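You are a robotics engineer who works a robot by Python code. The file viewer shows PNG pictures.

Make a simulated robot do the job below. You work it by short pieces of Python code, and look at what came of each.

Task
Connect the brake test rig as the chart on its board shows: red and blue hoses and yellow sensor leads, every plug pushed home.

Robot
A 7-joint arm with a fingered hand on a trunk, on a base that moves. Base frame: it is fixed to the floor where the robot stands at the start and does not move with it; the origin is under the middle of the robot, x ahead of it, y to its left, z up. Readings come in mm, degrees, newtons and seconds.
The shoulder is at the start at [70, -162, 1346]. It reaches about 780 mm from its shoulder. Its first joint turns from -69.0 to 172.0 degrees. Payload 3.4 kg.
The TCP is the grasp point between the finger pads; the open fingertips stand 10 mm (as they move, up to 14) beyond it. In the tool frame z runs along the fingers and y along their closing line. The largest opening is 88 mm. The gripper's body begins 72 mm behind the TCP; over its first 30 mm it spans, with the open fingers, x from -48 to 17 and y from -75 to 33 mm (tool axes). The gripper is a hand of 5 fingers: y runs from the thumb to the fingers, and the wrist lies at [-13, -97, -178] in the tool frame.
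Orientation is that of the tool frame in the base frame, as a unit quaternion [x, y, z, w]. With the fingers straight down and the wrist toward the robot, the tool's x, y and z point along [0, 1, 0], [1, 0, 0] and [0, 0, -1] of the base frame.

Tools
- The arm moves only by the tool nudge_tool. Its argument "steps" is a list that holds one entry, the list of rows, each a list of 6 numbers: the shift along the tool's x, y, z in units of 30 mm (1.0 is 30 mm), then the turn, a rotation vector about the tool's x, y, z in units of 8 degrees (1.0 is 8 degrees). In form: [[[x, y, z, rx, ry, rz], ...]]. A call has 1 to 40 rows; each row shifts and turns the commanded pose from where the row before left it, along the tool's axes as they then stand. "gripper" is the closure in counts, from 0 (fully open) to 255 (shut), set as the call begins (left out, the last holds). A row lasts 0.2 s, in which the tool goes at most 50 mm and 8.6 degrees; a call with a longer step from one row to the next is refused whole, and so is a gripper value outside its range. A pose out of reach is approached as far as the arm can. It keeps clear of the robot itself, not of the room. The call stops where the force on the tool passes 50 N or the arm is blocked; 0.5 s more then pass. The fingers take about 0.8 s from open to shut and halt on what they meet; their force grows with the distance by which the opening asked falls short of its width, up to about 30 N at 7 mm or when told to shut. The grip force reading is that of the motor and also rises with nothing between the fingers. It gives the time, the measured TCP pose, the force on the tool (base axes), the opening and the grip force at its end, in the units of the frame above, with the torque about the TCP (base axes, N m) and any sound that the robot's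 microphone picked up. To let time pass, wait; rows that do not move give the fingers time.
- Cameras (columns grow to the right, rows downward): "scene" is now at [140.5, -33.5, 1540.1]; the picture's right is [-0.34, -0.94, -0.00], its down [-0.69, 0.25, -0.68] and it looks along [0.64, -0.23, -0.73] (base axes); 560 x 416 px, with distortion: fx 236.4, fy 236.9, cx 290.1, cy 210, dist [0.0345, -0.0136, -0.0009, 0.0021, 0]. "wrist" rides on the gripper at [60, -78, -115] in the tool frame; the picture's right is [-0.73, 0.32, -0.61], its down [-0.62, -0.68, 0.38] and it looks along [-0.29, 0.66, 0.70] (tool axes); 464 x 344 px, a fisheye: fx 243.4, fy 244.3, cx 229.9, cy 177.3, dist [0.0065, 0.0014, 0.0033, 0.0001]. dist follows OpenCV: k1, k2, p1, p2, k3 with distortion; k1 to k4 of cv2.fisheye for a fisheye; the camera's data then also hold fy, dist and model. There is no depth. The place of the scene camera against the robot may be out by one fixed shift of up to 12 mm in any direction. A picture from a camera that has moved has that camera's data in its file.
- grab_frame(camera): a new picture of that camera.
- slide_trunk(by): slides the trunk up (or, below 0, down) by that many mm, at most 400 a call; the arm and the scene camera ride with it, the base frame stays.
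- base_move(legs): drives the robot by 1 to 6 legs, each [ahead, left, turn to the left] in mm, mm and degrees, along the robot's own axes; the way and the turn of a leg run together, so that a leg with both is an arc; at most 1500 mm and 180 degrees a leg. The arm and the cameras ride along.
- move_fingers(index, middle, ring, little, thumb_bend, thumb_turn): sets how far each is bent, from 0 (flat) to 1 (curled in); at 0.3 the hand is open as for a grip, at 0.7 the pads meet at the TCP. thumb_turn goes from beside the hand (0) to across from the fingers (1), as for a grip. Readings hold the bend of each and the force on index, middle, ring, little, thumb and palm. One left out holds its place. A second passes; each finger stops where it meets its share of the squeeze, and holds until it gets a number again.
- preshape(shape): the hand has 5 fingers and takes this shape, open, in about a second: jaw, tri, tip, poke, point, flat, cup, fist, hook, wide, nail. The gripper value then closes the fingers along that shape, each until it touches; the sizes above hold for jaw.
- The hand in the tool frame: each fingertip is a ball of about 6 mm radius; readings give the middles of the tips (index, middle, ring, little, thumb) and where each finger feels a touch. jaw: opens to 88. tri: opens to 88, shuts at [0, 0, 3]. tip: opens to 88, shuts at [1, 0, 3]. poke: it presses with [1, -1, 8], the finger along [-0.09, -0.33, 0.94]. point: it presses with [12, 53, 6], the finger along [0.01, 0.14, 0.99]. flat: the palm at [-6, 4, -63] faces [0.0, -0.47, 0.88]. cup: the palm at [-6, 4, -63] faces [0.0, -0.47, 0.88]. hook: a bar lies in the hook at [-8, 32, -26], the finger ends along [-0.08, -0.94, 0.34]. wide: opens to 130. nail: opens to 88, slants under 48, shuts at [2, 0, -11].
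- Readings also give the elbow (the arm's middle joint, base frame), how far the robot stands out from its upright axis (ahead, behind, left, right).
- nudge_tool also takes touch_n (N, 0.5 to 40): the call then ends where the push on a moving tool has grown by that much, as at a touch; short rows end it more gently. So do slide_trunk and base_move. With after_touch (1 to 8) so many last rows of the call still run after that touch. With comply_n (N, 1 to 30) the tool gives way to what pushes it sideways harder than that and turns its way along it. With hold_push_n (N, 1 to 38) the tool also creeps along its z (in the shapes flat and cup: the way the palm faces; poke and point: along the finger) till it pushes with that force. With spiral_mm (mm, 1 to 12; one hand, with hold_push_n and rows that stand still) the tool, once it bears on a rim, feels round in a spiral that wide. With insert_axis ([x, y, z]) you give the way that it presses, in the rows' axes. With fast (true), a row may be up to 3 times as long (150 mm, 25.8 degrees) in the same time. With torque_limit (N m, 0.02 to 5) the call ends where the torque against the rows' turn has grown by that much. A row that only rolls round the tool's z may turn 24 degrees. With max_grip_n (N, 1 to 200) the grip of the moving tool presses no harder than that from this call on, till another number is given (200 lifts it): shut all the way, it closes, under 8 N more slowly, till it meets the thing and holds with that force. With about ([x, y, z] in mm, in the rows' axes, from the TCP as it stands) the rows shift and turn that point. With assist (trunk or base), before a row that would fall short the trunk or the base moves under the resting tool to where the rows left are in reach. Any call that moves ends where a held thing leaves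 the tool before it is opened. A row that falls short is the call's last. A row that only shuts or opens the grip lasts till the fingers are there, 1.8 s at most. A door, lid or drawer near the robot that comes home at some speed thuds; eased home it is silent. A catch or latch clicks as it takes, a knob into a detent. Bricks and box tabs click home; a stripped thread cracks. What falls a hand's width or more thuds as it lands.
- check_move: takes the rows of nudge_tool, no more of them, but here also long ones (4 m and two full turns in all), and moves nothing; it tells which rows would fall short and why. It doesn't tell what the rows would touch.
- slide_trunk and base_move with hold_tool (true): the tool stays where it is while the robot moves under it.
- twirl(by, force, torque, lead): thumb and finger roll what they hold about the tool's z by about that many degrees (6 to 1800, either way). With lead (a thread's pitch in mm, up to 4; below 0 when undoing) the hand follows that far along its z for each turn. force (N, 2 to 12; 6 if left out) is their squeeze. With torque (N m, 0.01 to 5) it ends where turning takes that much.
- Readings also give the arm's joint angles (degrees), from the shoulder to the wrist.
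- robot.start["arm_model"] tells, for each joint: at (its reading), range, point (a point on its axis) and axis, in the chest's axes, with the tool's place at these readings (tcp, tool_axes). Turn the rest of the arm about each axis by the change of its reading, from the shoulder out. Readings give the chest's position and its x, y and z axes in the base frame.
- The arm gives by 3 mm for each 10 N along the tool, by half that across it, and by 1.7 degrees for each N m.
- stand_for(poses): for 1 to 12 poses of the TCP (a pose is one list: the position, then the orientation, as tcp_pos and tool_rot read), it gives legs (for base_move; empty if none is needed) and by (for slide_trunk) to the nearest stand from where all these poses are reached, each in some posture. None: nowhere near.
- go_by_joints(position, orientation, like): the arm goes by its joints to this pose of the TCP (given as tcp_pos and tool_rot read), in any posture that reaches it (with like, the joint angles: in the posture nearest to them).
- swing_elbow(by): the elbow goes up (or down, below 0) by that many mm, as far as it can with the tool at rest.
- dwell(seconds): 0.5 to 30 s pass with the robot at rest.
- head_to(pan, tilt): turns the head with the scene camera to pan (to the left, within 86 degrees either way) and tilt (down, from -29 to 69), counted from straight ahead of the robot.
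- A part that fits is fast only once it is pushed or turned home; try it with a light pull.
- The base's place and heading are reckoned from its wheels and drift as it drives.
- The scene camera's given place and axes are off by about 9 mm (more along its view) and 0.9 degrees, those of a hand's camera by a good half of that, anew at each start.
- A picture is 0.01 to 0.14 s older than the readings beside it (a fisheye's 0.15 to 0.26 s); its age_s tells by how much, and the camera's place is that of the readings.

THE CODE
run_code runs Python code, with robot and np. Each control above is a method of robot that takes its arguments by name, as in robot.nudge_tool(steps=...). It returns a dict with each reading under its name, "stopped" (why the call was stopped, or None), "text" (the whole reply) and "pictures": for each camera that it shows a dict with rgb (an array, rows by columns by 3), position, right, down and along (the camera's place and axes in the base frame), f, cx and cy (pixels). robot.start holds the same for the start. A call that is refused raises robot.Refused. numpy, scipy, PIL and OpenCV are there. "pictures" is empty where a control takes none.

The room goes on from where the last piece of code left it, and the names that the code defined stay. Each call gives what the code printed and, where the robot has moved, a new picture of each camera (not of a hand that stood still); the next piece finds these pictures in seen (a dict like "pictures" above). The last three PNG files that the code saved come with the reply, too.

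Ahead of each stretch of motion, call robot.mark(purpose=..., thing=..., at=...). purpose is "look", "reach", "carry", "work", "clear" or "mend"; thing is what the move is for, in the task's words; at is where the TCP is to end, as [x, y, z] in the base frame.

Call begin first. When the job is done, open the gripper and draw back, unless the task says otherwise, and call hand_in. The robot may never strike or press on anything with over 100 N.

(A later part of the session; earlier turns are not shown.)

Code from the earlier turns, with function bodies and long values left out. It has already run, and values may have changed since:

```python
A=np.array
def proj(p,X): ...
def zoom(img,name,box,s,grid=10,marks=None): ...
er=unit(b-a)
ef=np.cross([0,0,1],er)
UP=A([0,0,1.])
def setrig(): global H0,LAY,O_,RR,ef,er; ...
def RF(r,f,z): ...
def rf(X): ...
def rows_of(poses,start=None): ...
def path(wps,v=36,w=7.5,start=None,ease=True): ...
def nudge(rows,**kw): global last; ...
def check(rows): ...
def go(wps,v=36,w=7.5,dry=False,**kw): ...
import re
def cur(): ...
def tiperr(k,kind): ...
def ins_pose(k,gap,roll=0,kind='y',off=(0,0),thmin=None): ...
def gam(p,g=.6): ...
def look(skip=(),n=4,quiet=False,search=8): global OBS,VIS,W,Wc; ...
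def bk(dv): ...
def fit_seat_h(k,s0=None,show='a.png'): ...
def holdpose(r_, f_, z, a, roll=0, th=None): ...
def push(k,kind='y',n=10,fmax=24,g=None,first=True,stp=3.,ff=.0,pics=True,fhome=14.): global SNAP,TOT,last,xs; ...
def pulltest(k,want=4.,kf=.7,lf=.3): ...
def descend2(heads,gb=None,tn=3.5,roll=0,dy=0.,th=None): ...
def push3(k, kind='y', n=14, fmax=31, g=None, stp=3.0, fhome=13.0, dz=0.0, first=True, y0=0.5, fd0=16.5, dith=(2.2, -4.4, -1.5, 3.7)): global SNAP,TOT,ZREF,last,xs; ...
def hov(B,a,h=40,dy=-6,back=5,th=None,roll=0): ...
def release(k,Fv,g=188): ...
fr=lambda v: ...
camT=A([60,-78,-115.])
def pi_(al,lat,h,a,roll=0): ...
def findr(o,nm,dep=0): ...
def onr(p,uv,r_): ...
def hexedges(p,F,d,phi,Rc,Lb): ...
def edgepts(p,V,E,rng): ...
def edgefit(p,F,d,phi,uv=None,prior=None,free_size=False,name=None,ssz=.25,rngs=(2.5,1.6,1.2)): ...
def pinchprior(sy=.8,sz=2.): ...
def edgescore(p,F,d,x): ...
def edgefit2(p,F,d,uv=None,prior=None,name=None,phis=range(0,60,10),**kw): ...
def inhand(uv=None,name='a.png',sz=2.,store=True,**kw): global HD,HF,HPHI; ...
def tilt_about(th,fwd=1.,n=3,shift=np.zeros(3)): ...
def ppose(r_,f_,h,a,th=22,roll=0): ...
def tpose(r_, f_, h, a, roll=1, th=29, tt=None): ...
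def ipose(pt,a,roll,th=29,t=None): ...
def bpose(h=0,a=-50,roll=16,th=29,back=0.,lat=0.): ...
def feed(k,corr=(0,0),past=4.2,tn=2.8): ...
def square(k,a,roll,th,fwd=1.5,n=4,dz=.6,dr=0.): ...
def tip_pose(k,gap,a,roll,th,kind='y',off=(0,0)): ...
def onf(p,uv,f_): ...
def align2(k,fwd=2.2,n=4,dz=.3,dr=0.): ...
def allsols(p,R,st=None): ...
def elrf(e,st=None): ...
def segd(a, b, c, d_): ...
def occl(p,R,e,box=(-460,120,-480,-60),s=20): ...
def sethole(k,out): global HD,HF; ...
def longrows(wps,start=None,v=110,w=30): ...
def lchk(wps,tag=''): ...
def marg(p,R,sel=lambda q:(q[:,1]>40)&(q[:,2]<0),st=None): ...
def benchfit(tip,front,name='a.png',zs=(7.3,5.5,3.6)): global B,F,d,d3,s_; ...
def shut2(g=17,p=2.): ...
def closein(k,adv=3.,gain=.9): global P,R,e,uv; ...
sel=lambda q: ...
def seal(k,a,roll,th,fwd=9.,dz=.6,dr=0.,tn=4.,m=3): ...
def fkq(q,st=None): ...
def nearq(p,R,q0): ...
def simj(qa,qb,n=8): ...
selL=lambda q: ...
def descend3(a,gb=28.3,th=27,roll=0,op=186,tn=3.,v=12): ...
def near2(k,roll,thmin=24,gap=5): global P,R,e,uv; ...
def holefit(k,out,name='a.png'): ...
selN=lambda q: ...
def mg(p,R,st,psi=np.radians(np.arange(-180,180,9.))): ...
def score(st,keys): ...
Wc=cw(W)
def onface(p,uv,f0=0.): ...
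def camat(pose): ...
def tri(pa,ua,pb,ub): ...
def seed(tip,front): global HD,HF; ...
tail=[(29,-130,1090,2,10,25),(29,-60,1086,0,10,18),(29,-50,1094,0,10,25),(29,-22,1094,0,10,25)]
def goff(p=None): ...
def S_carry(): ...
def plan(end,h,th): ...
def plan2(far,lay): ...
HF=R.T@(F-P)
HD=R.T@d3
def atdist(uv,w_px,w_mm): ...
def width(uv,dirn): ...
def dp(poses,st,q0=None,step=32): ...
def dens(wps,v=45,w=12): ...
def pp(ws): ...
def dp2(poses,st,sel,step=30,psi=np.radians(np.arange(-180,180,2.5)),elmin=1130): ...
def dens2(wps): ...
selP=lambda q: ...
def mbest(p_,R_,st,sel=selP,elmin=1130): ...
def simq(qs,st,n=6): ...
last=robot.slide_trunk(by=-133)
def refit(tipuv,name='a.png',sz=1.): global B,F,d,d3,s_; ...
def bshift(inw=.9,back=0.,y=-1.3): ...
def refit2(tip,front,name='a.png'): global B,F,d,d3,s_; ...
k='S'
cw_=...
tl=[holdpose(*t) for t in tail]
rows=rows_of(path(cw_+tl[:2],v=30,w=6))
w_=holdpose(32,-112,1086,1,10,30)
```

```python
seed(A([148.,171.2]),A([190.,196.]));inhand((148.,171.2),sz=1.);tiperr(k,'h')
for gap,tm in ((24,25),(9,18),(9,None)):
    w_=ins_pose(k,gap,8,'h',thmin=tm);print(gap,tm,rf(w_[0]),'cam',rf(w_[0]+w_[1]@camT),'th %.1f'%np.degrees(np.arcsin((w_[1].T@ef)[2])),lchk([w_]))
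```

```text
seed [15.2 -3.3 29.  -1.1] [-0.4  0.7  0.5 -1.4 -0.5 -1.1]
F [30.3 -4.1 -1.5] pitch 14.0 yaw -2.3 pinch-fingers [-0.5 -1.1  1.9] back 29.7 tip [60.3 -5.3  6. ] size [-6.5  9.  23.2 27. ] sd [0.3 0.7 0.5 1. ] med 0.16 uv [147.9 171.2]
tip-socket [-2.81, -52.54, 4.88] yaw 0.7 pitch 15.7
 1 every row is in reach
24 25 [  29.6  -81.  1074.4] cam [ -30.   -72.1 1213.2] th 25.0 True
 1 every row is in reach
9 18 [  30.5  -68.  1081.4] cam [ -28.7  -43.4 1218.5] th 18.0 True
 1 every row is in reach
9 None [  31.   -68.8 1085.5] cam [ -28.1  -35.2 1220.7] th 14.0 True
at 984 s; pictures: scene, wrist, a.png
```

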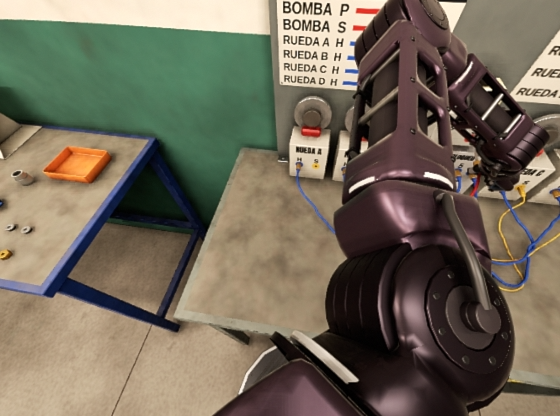

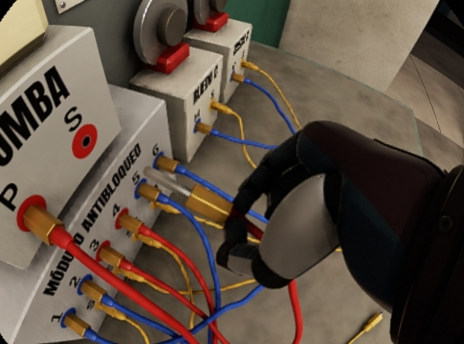

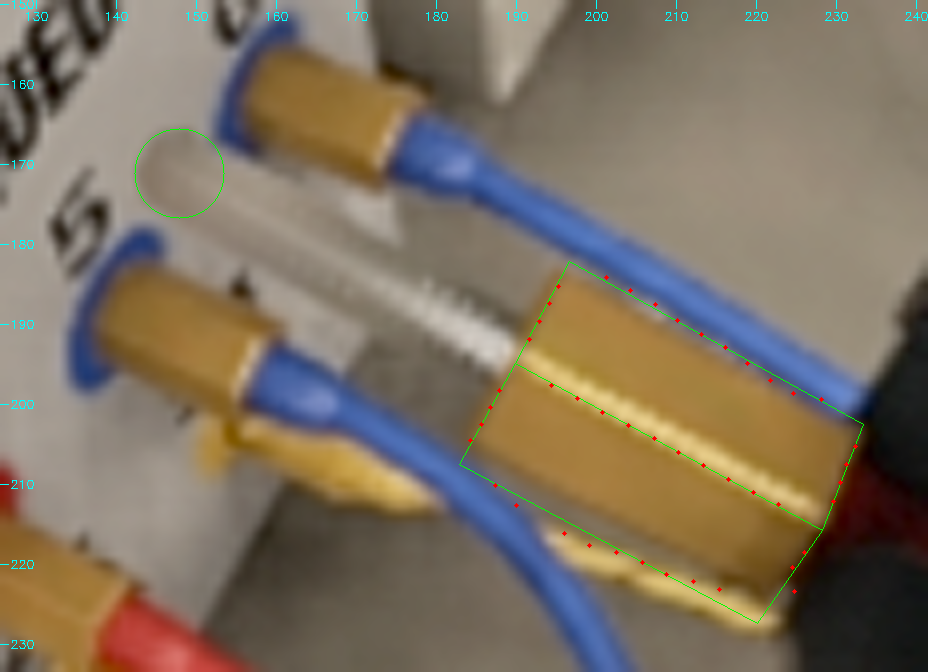

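```python
seed(A([148.,171.2]),A([190.,196.]))
w_=ins_pose(k,19,8,'h',thmin=22)
go([w_],v=12,w=3.5);goff(15)
look(n=6);P,R=cur();tiperr(k,'h')
zoom(gam(Wc,.7)['rgb'],'b.png',(90,125,250,245),6,marks=[proj(Wc,RF(*LAY[k])),proj(Wc,P+R@(HF+HD*27)),proj(Wc,P+R@HF)]);
```

```text
seed [15.2 -3.3 29.  -1.1] [-0.4  0.7  0.5 -1.4 -0.5 -1.1]
t 985.3 tcp [  31.8  -75.6 1075.9] F [-0.3 -0.8 -0.6] w 1.5 ff [14.5, 0.1, 0.0, 0.1, 14.4, 0.1] tips [3.1, 6.7, -10.2] [1.0, -10.4, -11.0] q [117, 51, 103, 94, -80, -24, 0] el [-260. -217. 1389.] zc 1317.8 | None ['touch: [[2.8, 3.6, -8.6], -, -, -, [1.9, -7.1, -8.7]]', "joints allow a turn about the tool's z of: [0.0, 0.0]"]
contact toward palm: index -1.6 thumb -2.0
vis [  31.1  -75.  1076.2] cam [ -29.1  -59.9 1212.3] {'S': [0.0, 0.0]} []
tip-socket [0.62, -17.7, 0.68] yaw -0.7 pitch 7.3
at 985 s; pictures: scene, wrist, b.png
```

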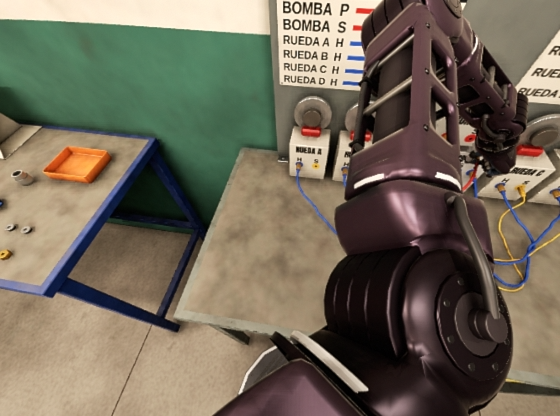

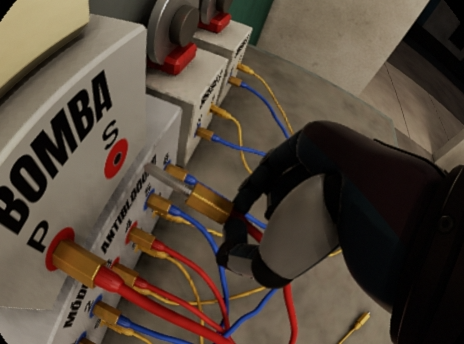

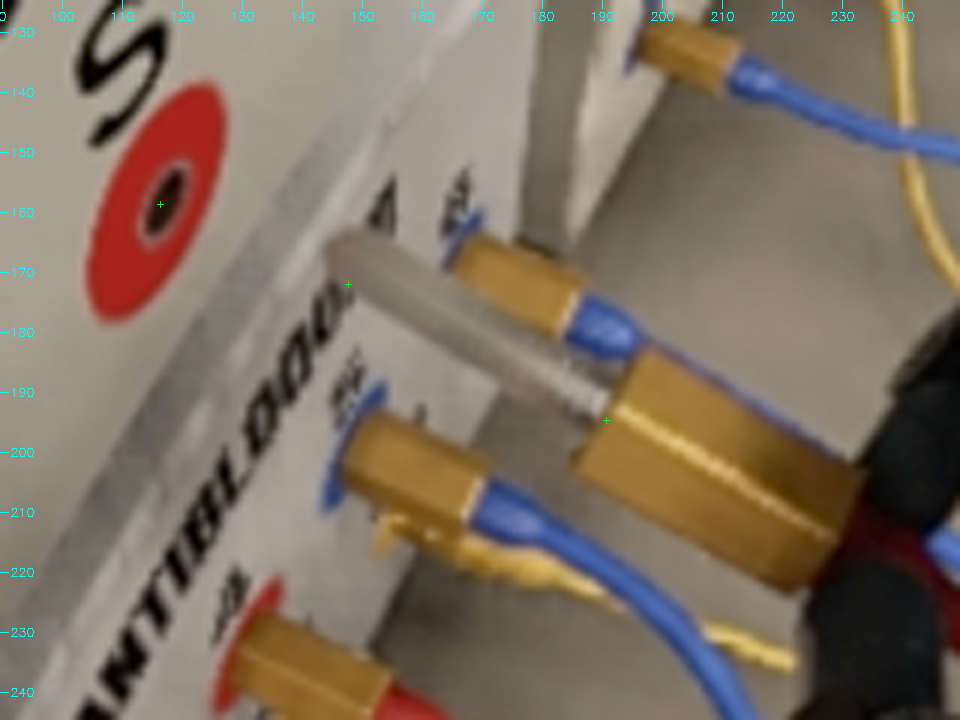

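```python
seed(A([149.2,168.4]),A([190.8,194.3]));inhand((149.2,168.4),sz=1.);tiperr(k,'h')
print(onface(Wc,(117.,158.6))-LAY[k])
for gap,tm in ((8,16),(-5,16)):
    w_=ins_pose(k,gap,8,'h',thmin=tm);print(gap,tm,rf(w_[0]),'cam',rf(w_[0]+w_[1]@camT),'th %.1f'%np.degrees(np.arcsin((w_[1].T@ef)[2])),lchk([w_]))
print(lchk([w_,holdpose(29,-50,1094.5,-1,10,25),holdpose(29,-20,1094.5,-1,10,25)]))
zoom(gam(Wc,.7)['rgb'],'b.png',(95,135,175,195),13,marks=[proj(Wc,RF(*LAY[k])),proj(Wc,P+R@(HF+HD*27))]);
```

```text
seed [13.5 -2.4 29.  -0.9] [-0.4  0.6  0.5 -1.2 -0.5 -0.9]
F [30.6 -3.7 -3.3] pitch 13.3 yaw -2.0 pinch-fingers [-0.2 -0.8  0.5] back 29.5 tip [60.8 -4.8  3.8] size [-3.1  8.  23.3 27. ] sd [0.3 0.6 0.5 1. ] med 0.19 uv [149.1 168.5]
tip-socket [2.7, -17.6, 1.33] yaw -2.2 pitch 9.0
[ 1.1  0.4 -1.7]
 1 every row is in reach
8 16 [  30.2  -67.2 1081.2] cam [ -29.   -38.5 1217.5] th 16.0 True
 1 every row is in reach
-5 16 [  30.2  -54.2 1081.2] cam [ -29.   -25.5 1217.5] th 16.0 True
 3 every row is in reach
True
at 985 s; pictures: scene, wrist, a.png, b.png
```

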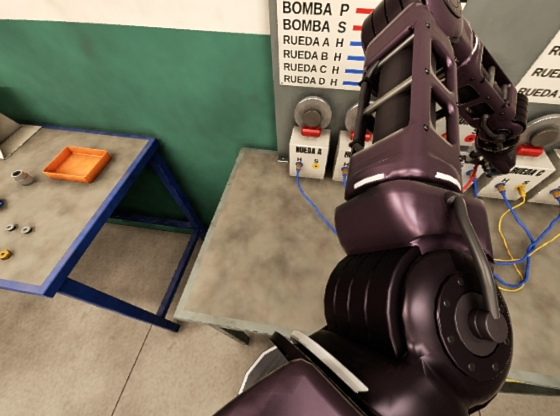

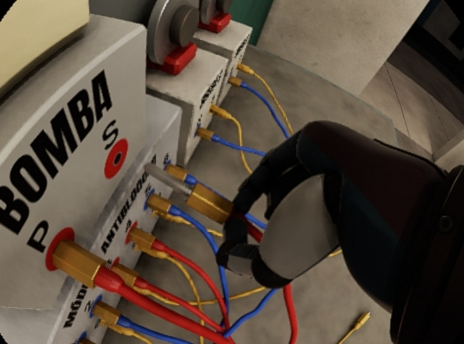

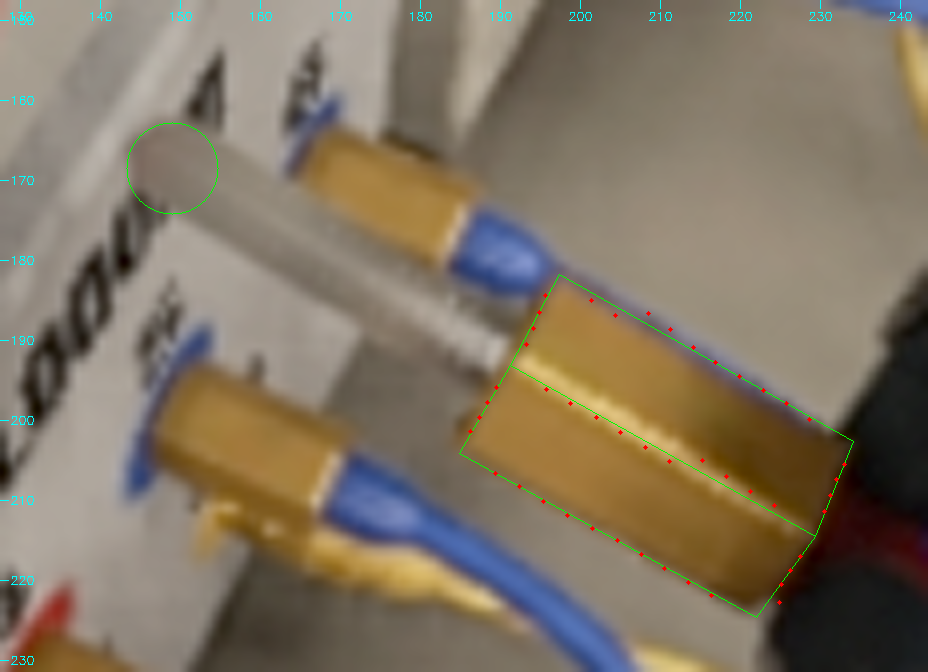

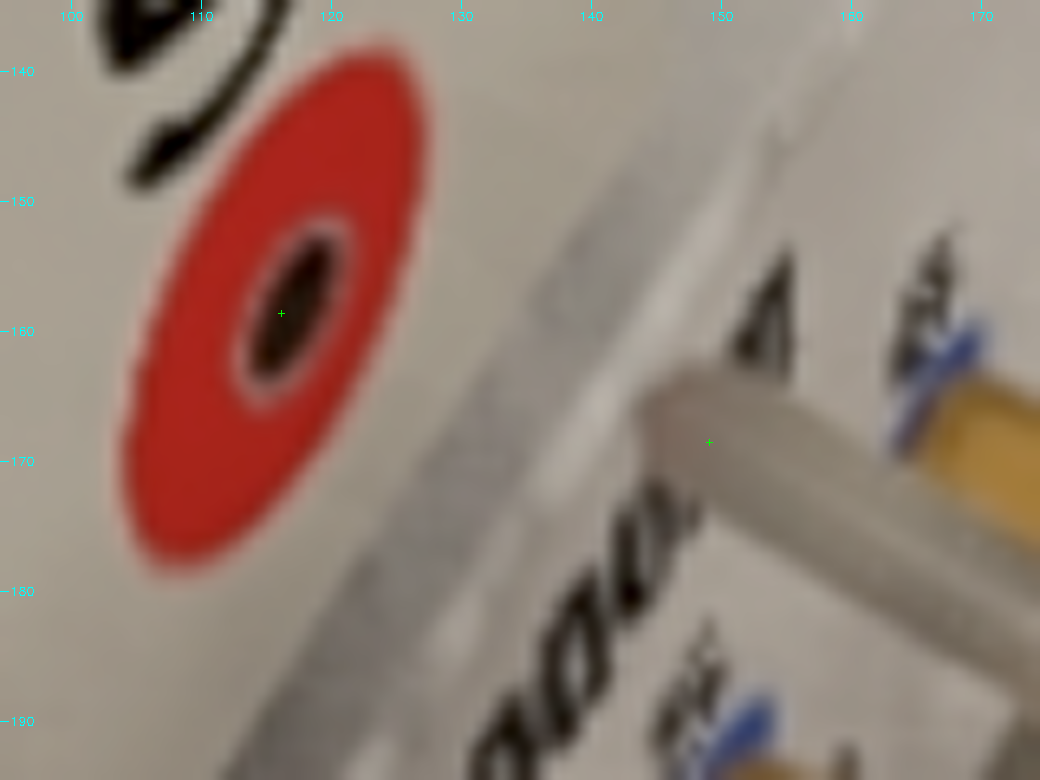

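```python
print(onface(Wc,(116.9,158.1),LAY[k][1])-LAY[k],onface(Wc,(116.9,158.1),LAY[k][1]-.4)-LAY[k],LAY[k])
w_=ins_pose(k,8,8,'h',thmin=17,off=(.4,-.2))
go([w_],v=5,w=2.5);goff(13)
look(n=6);P,R=cur();tiperr(k,'h')
zoom(gam(Wc,.7)['rgb'],'b.png',(110,140,190,200),13,marks=[proj(Wc,RF(*LAY[k])),proj(Wc,P+R@(HF+HD*27))]);
inhand(proj(Wc,P+R@(HF+HD*27)),sz=1.,store=False)
```

```text
[ 0.7 -0.  -0.4] [ 0.3 -0.4  0.4] [  29.3   -0.4 1094.5]
t 986.4 tcp [  29.7  -68.9 1081.2] F [-0.1 -0.7 -1.3] w 1.1 ff [15.0, 0.0, 0.0, 0.1, 14.3, 0.0] tips [3.1, 6.7, -10.2] [1.0, -10.4, -11.0] q [112, 50, 102, 88, -97, -29, 15] el [-268. -217. 1377.] zc 1317.8 | None ['touch: [[3.1, 3.3, -7.7], -, -, -, [2.4, -5.6, -9.3]]', "joints allow a turn about the tool's z of: [60.0, 0.0]"]
contact toward palm: index -2.4 thumb -1.3
vis [  30.3  -68.4 1081.2] cam [ -30.3  -41.9 1215.3] {'S': [0.0, 0.0]} []
tip-socket [0.5, -9.42, 0.85] yaw -0.8 pitch 3.6
F [31.6 -4.1 -5.8] pitch 8.7 yaw -2.5 pinch-fingers [-0.1 -0.9  0.2] back 30.0 tip [62.2 -5.5 -1.1] size [ 1.4  7.8 23.3 27. ] sd [0.4 0.9 0.7 1.8] med 0.20 uv [149.5 164.1]
at 986 s; pictures: scene, wrist, b.png, a.png
```

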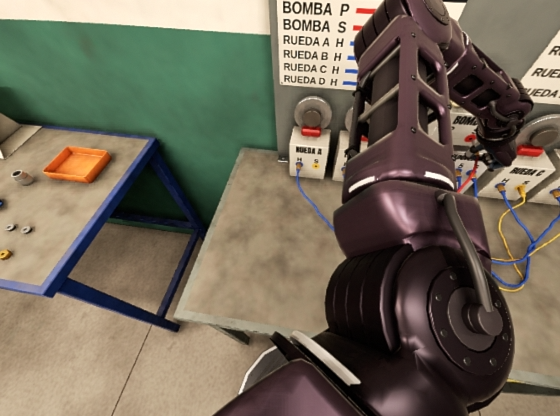

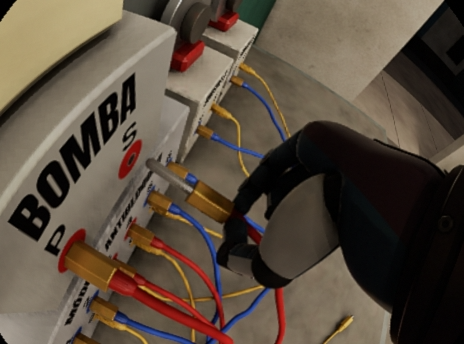

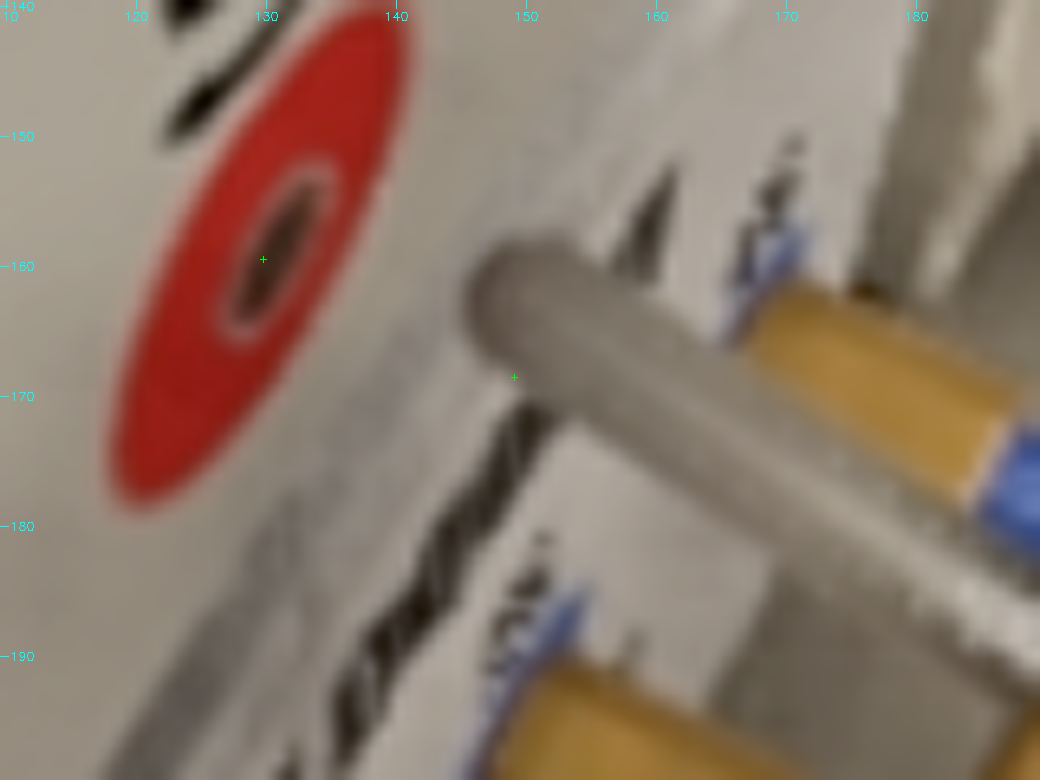

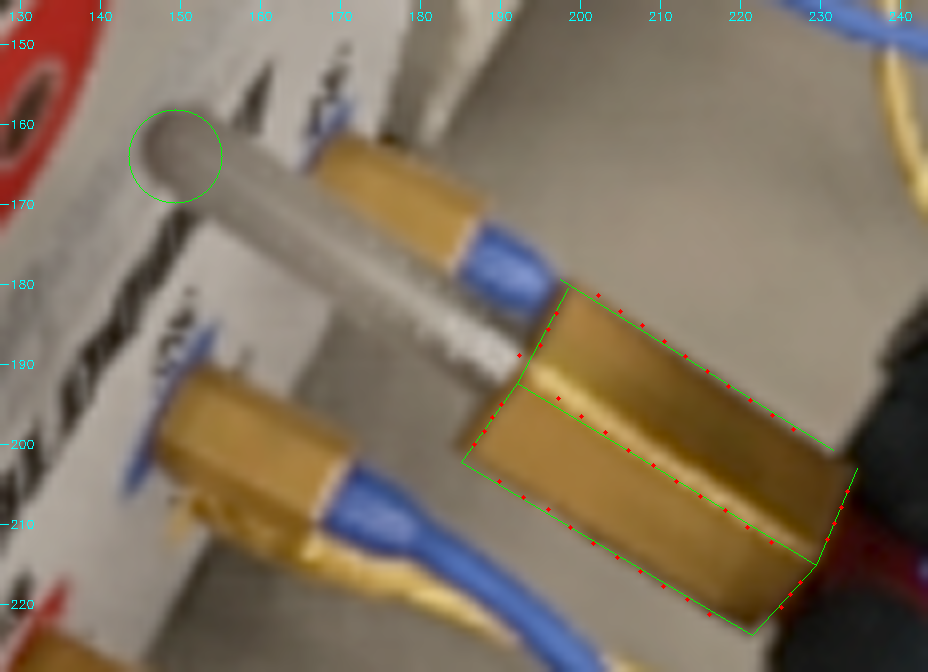

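```python
seed(A([150.6,163.1]),A([191.8,191.5]));s1=(HF.copy(),HD.copy());tiperr(k,'h')
inhand((150.6,163.1),sz=1.);e=tiperr(k,'h')
print('hole',onface(Wc,(130.7,158.9),LAY[k][1])-LAY[k],onface(Wc,(130.7,158.9),LAY[k][1]-.4)-LAY[k])
```

```text
seed [ 8.6 -2.3 29.4 -0.9] [-0.4  0.5  0.6 -1.  -0.3 -0.9]
tip-socket [0.53, -9.85, 6.86] yaw -1.1 pitch 8.2
F [31.5 -3.6 -5.6] pitch 8.1 yaw -1.5 pinch-fingers [-0.1 -1.   0.8] back 29.9 tip [62.2 -4.4 -1.2] size [ 1.2  7.9 23.3 27. ] sd [0.3 0.6 0.5 1. ] med 0.11 uv [150.6 162.9]
tip-socket [1.56, -9.58, 5.9] yaw -2.0 pitch 8.6
hole [ 1.   0.  -0.7] [ 0.4 -0.4  0.4]
at 986 s; pictures: a.png
```

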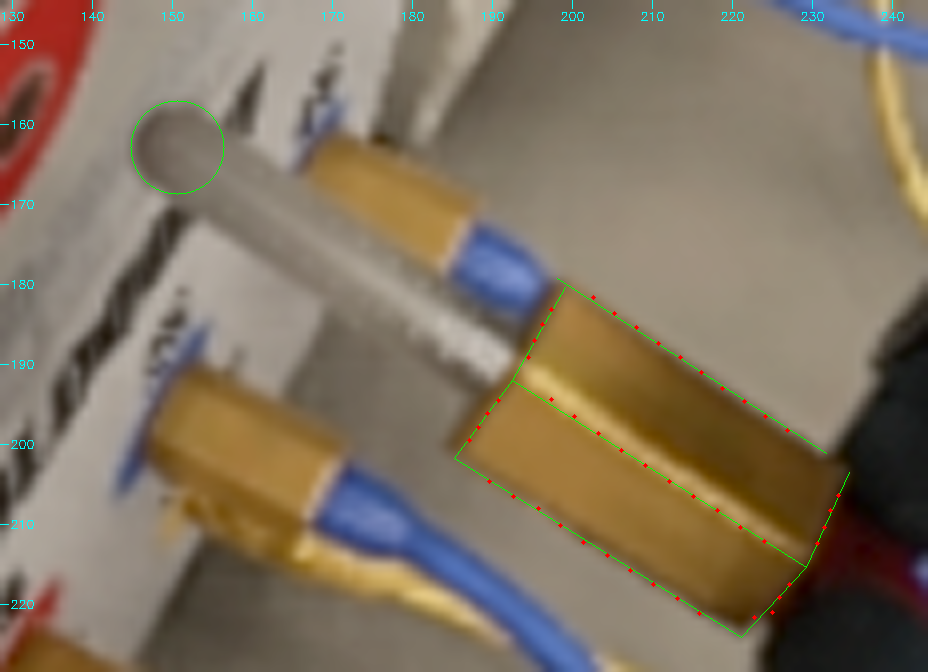

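```python
dv=-UP*6.2-er*.7+ef*4.2
nudge([bk(dv*.3),bk(dv*.4),bk(dv*.3)]);goff(8)
look(n=6);P,R=cur();tiperr(k,'h')
zoom(gam(Wc,.7)['rgb'],'b.png',(115,135,195,195),13,marks=[proj(Wc,RF(*LAY[k])),proj(Wc,P+R@(HF+HD*27))]);
inhand(proj(Wc,P+R@(HF+HD*27)),sz=1.,store=False)
```

```text
t 987.3 tcp [  31.1  -64.5 1074.5] F [-0.8 -1.4 -1.3] w 1.1 ff [15.2, 0.0, 0.1, 0.0, 14.5, 0.1] tips [3.1, 6.7, -10.2] [1.0, -10.4, -11.0] q [111, 51, 104, 87, -98, -29, 17] el [-265. -212. 1372.] zc 1317.8 | None ['touch: [[3.0, 3.1, -8.5], -, -, -, [2.5, -5.7, -8.8]]', "joints allow a turn about the tool's z of: [60.0, 0.0]"]
contact toward palm: index -1.7 thumb -2.0
vis [  30.6  -63.9 1074.8] cam [ -30.2  -37.2 1208.8] {'S': [0.0, -0.0]} []
tip-socket [1.76, -4.99, -0.57] yaw -2.0 pitch 8.6
F [31.5 -3.7 -5.5] pitch 8.0 yaw -1.3 pinch-fingers [-0.2 -1.2  0.9] back 29.9 tip [62.2 -4.4 -1.2] size [ 0.4  7.7 23.3 27. ] sd [0.3 0.5 0.5 1. ] med 0.10 uv [150.6 163. ]
at 987 s; pictures: scene, wrist, b.png, a.png
```

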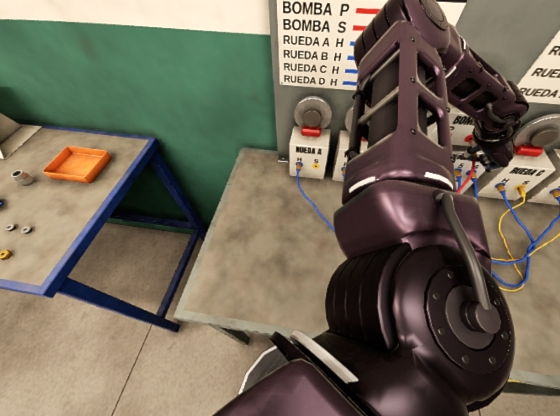

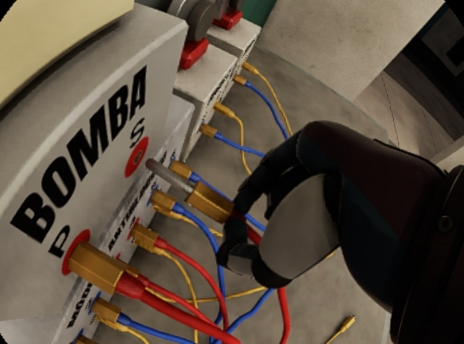

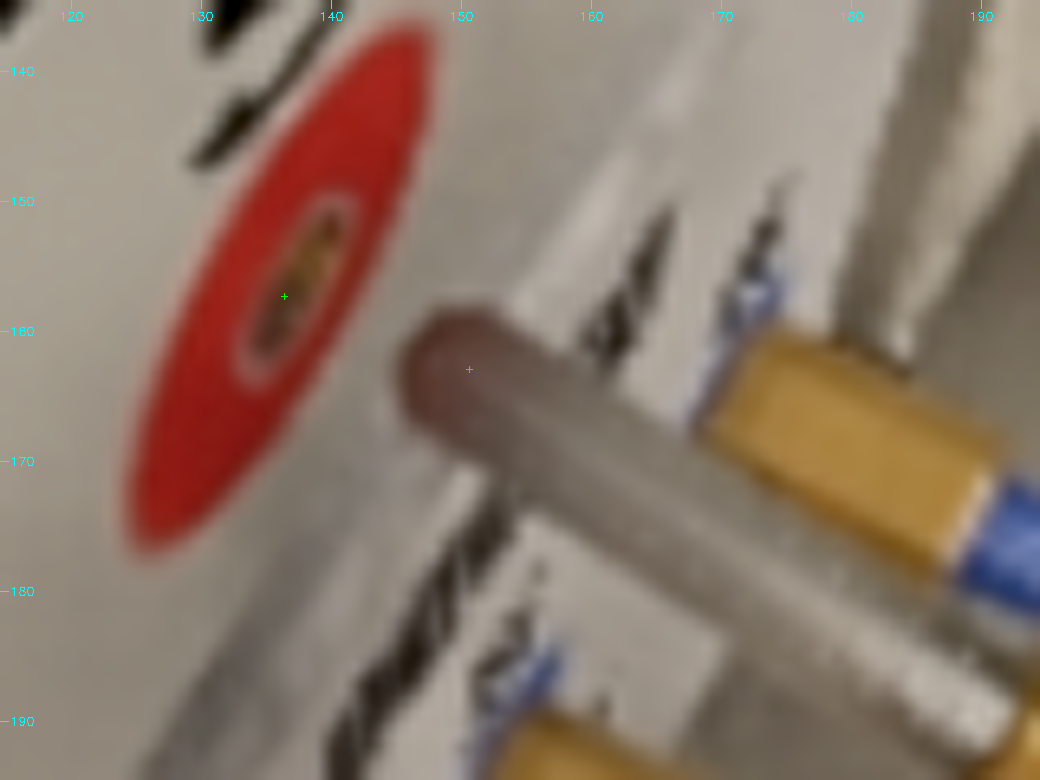

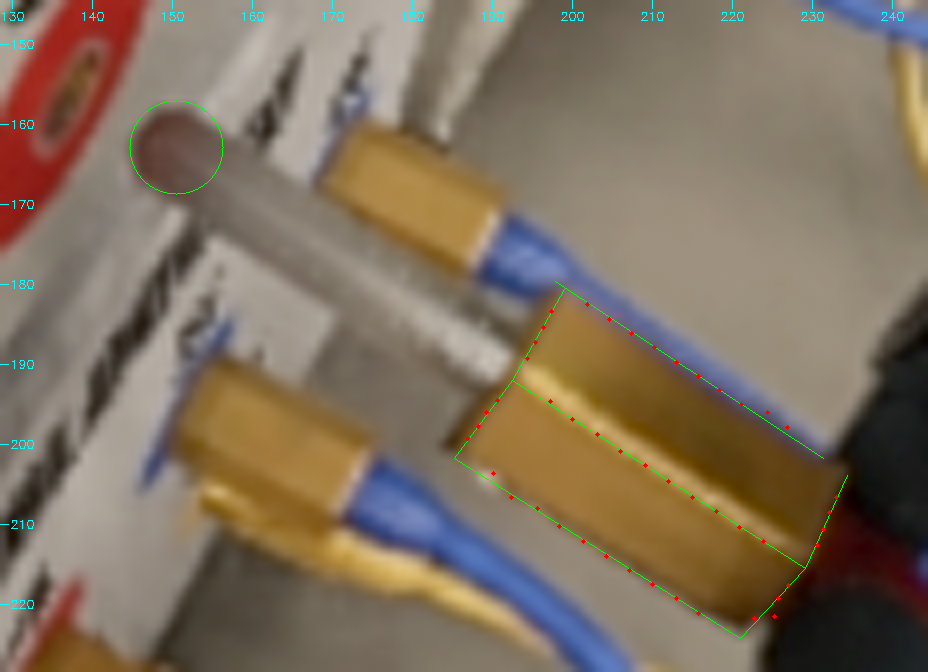

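```python
feed(k,(-.9,.2),past=4.8);goff(8)
```

```text
t 989.3 tcp [  28.7  -53.4 1074.2] F [-0.7 -0.4 -0.3] w 1.1 ff [15.2, 0.0, 0.1, 0.1, 14.5, 0.0] tips [3.1, 6.7, -10.2] [1.0, -10.4, -11.0] q [108, 51, 104, 84, -100, -30, 21] el [-267. -213. 1365.] zc 1317.8 | None ['touch: [[3.3, 3.8, -8.5], -, -, -, [1.9, -6.1, -10.0]]', "joints allow a turn about the tool's z of: [60.0, 0.0]"]
vis [  29.3  -53.8 1074.4] cam [ -31.1  -27.1 1208.6] {} []
tip-socket [0.57, 5.06, -1.0] yaw -2.0 pitch 8.5
F [-0.7 -0.4 -0.3] M about hole [  26.9   21.6 -107.8]
index [  8.1 -53.7 -10.5] thumb [ -8.9 -55.2  -8. ] mid [ -0.4 -54.5  -9.2]
contact toward palm: index -1.7 thumb -0.9
at 989 s; pictures: scene, wrist, b.png
```

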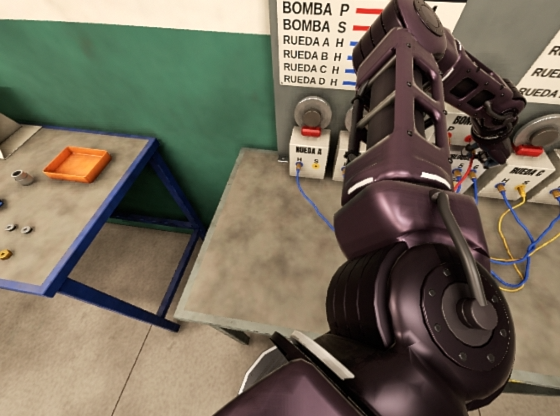

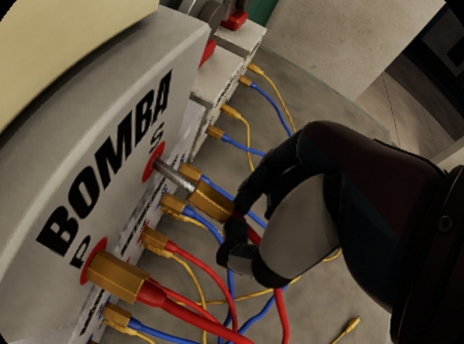

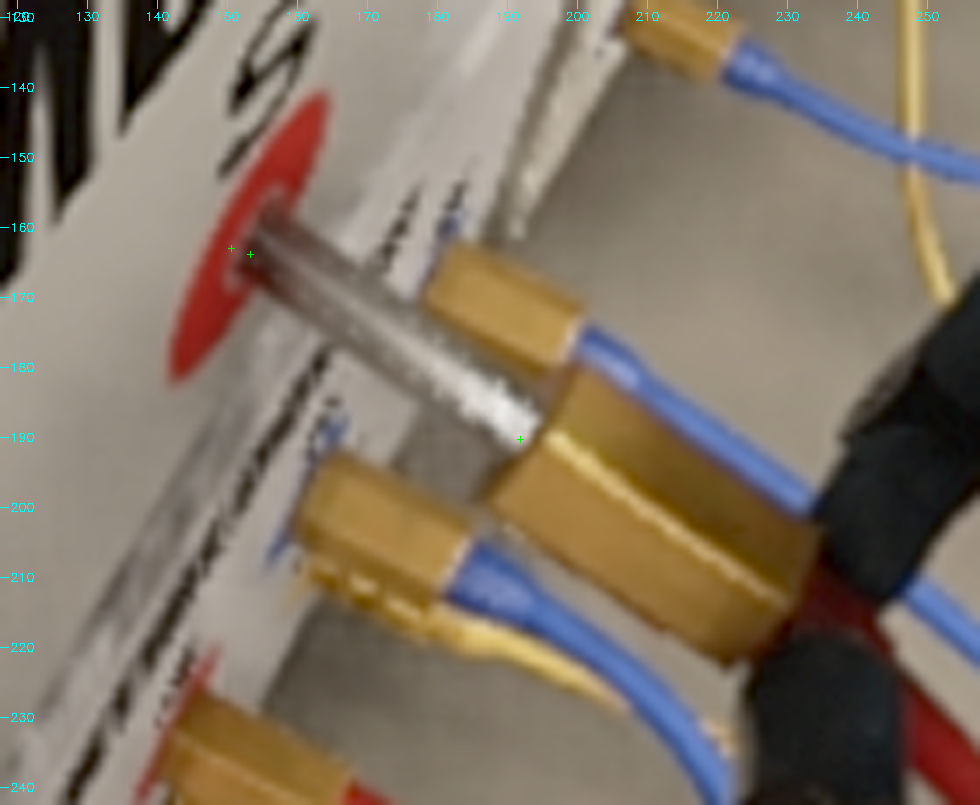

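```python
seal(k,-1,10,25,fwd=6,dz=.8,dr=-.2,m=4);goff(25)
P,R=cur();c=proj(Wc,RF(*LAY[k]));zoom(gam(Wc,.7)['rgb'],'b.png',(c[0]-35,c[1]-35,c[0]+105,c[1]+80),7,marks=[c,proj(Wc,RF(*LAY[k])-ef*19),proj(Wc,RF(*LAY[k])-ef*42)]);
holefit(k,19);
```

```text
cam at seat [ -25.   -20.1 1225.9] every row is in reach

t 990.6 tcp [  30.3  -48.3 1083.8] F [ 0.4 -3.4 -1.8] w 1.3 ff [16.3, 0.1, 0.1, 0.0, 16.2, 0.0] tips [3.1, 6.7, -10.2] [1.0, -10.4, -11.0] q [119, 53, 103, 88, -85, -24, 4] el [-251. -219. 1393.] zc 1317.9 | None ['touch: [[4.0, 3.2, -8.2], -, -, -, [2.1, -7.1, -7.6]]', "joints allow a turn about the tool's z of: [0.0, 0.0]"]
index [  9.4 -49.   -1.2] thumb [ -7.5 -50.8   1.5] mid [  0.9 -49.9   0.1]
F [ 0.4 -3.4 -1.8] M about hole [ 27.1   0.1 -56.3]
contact toward palm: index -1.4 thumb -2.6
out 21.5 yaw -3.0 pitch -6.9 boot [ -2.3 -49.5   6.3] pinch [  0.7 -49.5   1. ] sd [1.1 1.1 2.5 2.8 6.4] [50.1  8.5 23.7 27. ]
at 991 s; pictures: scene, wrist, b.png, a.png
```

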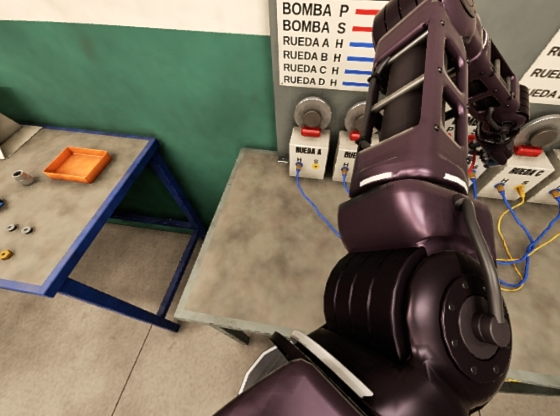

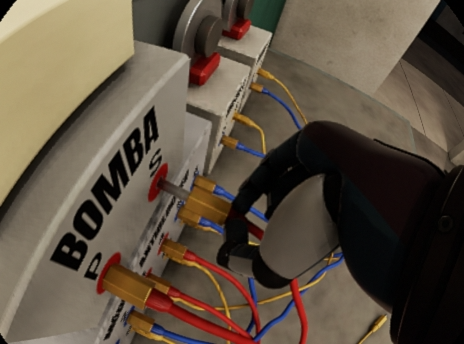

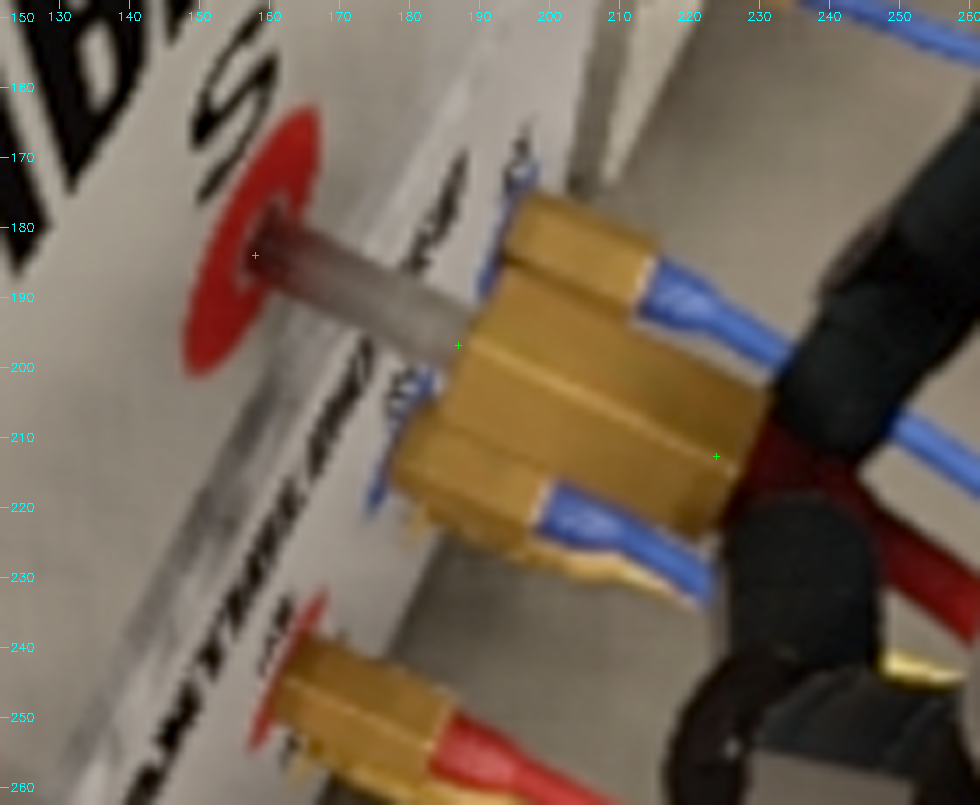

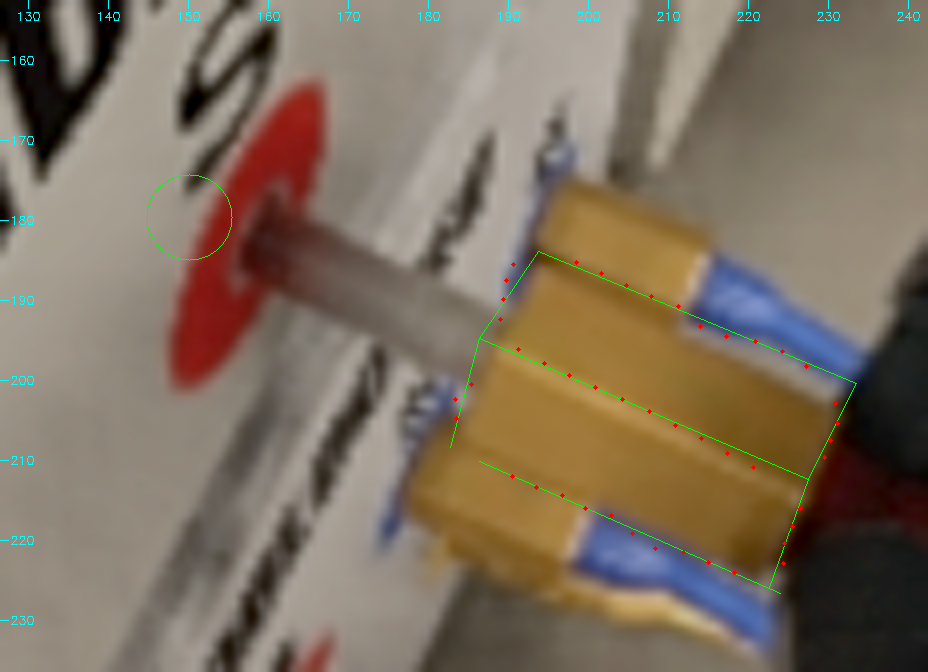

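```python
sethole(k,20.7);HPHI=0.
push(k,'h',n=4,g=None,stp=[5,5.5,5.5,5,4.5,4,3.5,3,3]);goff(25)
```

```text
F [ 0.4 -3.4 -1.8] M about hole [ 27.1   0.1 -56.3]
t 991.3 tcp [  30.9  -44.1 1084.4] w 1.2 ff 16.6 16.1   | F [-0.1 -5.8 -1.3] M about hole [ 25.9  -7.9 -34.6]
seat: out 17.4 yaw 0.9 lat -0.1 grip back 29.0 phi 4
t 992.0 tcp [  31.1  -40.6 1085. ] w 1.3 ff 18.7 16.5   | F [ 0.3 -8.4 -0.3] M about hole [-23.4  -6.3 -53.5]
seat: out 13.7 yaw 0.9 lat -0.6 grip back 28.8 phi 16
t 992.7 tcp [  32.2  -37.8 1086.7] w 1.3 ff 23.3 16.7   | F [  0.1 -13.4  -0.6] M about hole [ -21.5  -17.7 -106.7]
seat: out 11.4 yaw 3.9 lat -0.2 grip back 29.0 phi 16
t 993.4 tcp [  30.3  -32.4 1085.6] w 1.4 ff 23.6 15.8   | F [  2.1 -12.1  -0. ] M about hole [-43.6 -15.1  -5.9]
seat: out 5.6 yaw -0.8 lat -0.1 grip back 28.7 phi 10
snap False commanded [-2.3 21.  -0.1]
contact toward palm: index -3.1 thumb -2.1
at 993 s; pictures: scene, wrist, a.png
```

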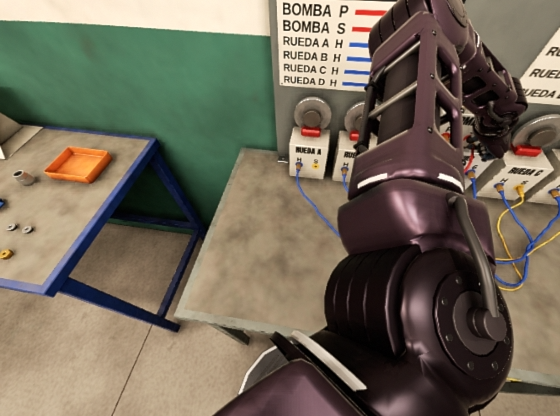

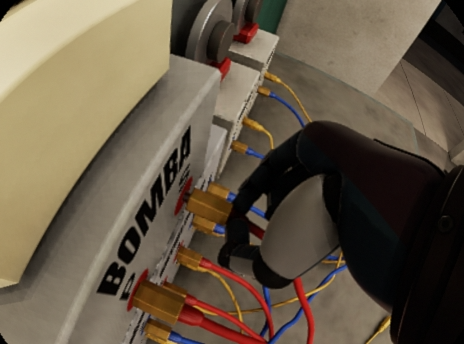

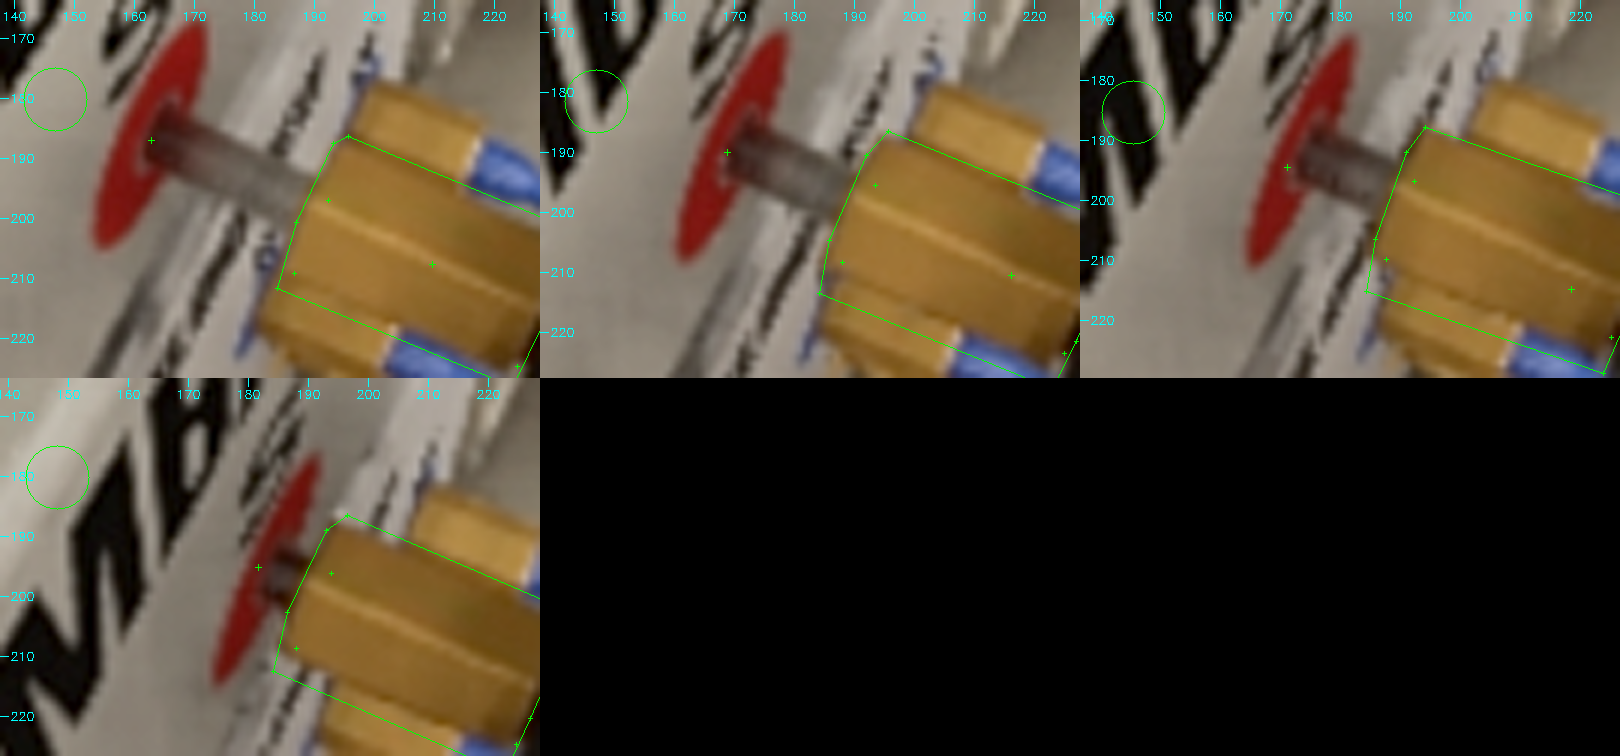

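```python
push(k,'h',n=5,g=None,first=False,stp=[4.5,4,3.5,3,3]);goff(25);print(rf(Wc['position']))
```

```text
F [  2.1 -12.1  -0. ] M about hole [-51.2 -16.4  -5.8]
t 994.2 tcp [  31.9  -28.4 1086. ] w 1.4 ff 25.1 16.3  snap | F [  1.6 -13.4  -1.8] M about hole [-5.9 35.  -9.7]
seat: out 1.7 yaw -2.8 lat 1.3 grip back 28.7 phi 21
t 994.9 tcp [  32.2  -28.3 1086.1] w 1.4 ff 30.2 16.5   | F [  0.6 -19.2  -2.1] M about hole [ -22.7   43.3 -119.3]
seat: out 1.6 yaw -1.3 lat 1.3 grip back 28.6 phi 19
snap True commanded [-2.4 28.5  0.4]
contact toward palm: index -3.1 thumb -1.9
[ -23.7  -21.  1225.1]
at 995 s; pictures: scene, wrist, a.png
```

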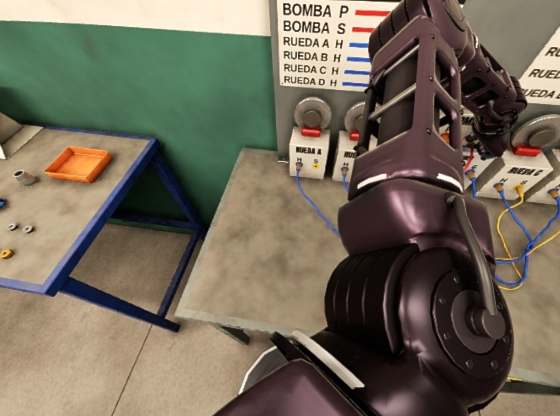

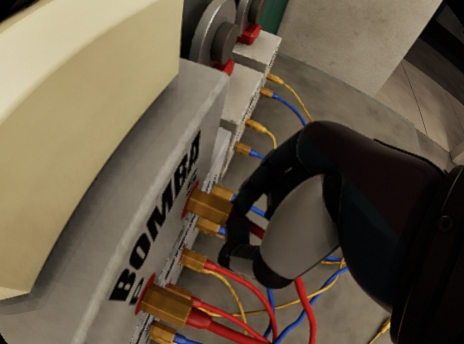

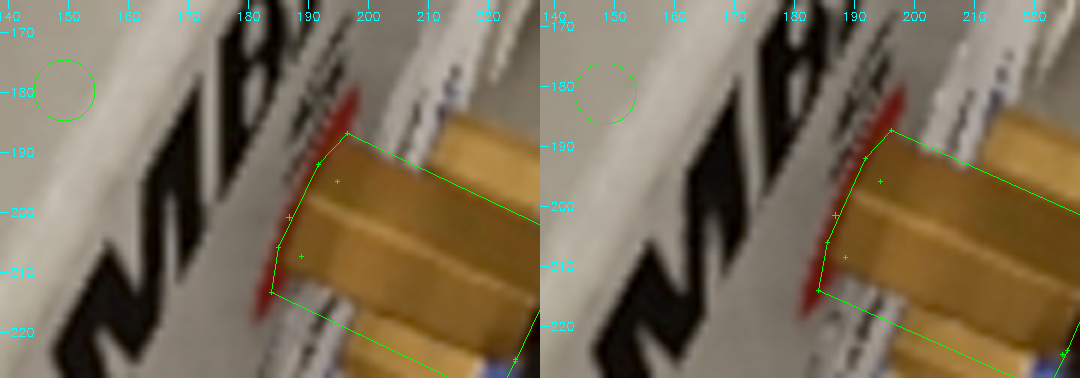

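```python
Fv=pulltest(k,4,.62)
look(quiet=True);c=proj(Wc,RF(*LAY[k]));zoom(gam(Wc,.7)['rgb'],'a.png',(c[0]-70,c[1]-40,c[0]+70,c[1]+125),6,marks=[c]);fit_seat_h(k,1.,None);
```

```text
F [  0.6 -19.2  -2.1] M about hole [ -14.9   43.1 -114.6]
t 996.2 tcp [  30.5  -29.5 1084.5] F [5.7 5.4 1.8] w 1.4 ff [19.8, 0.0, 0.0, 0.0, 15.1, 0.0] tips [3.3, 5.9, -9.5] [2.6, -9.8, -11.7] q [117, 53, 104, 84, -89, -25, 11] el [-251. -217. 1387.] zc 1318.1 | None ['mean force: [2.14, -6.62, 1.08]', 'touch: [[4.5, 2.6, -6.4], -, -, -, [2.8, -6.2, -8.1]]', "joints allow a turn about the tool's z of: [0.0, 0.0]"]
F [5.6 4.9 1.4] M about hole [-92.8 -21.6 147.5]
seat: out 2.2 yaw -2.5 lat 0.4 grip back 30.1 phi 21
at 996 s; pictures: scene, wrist, a.png
```

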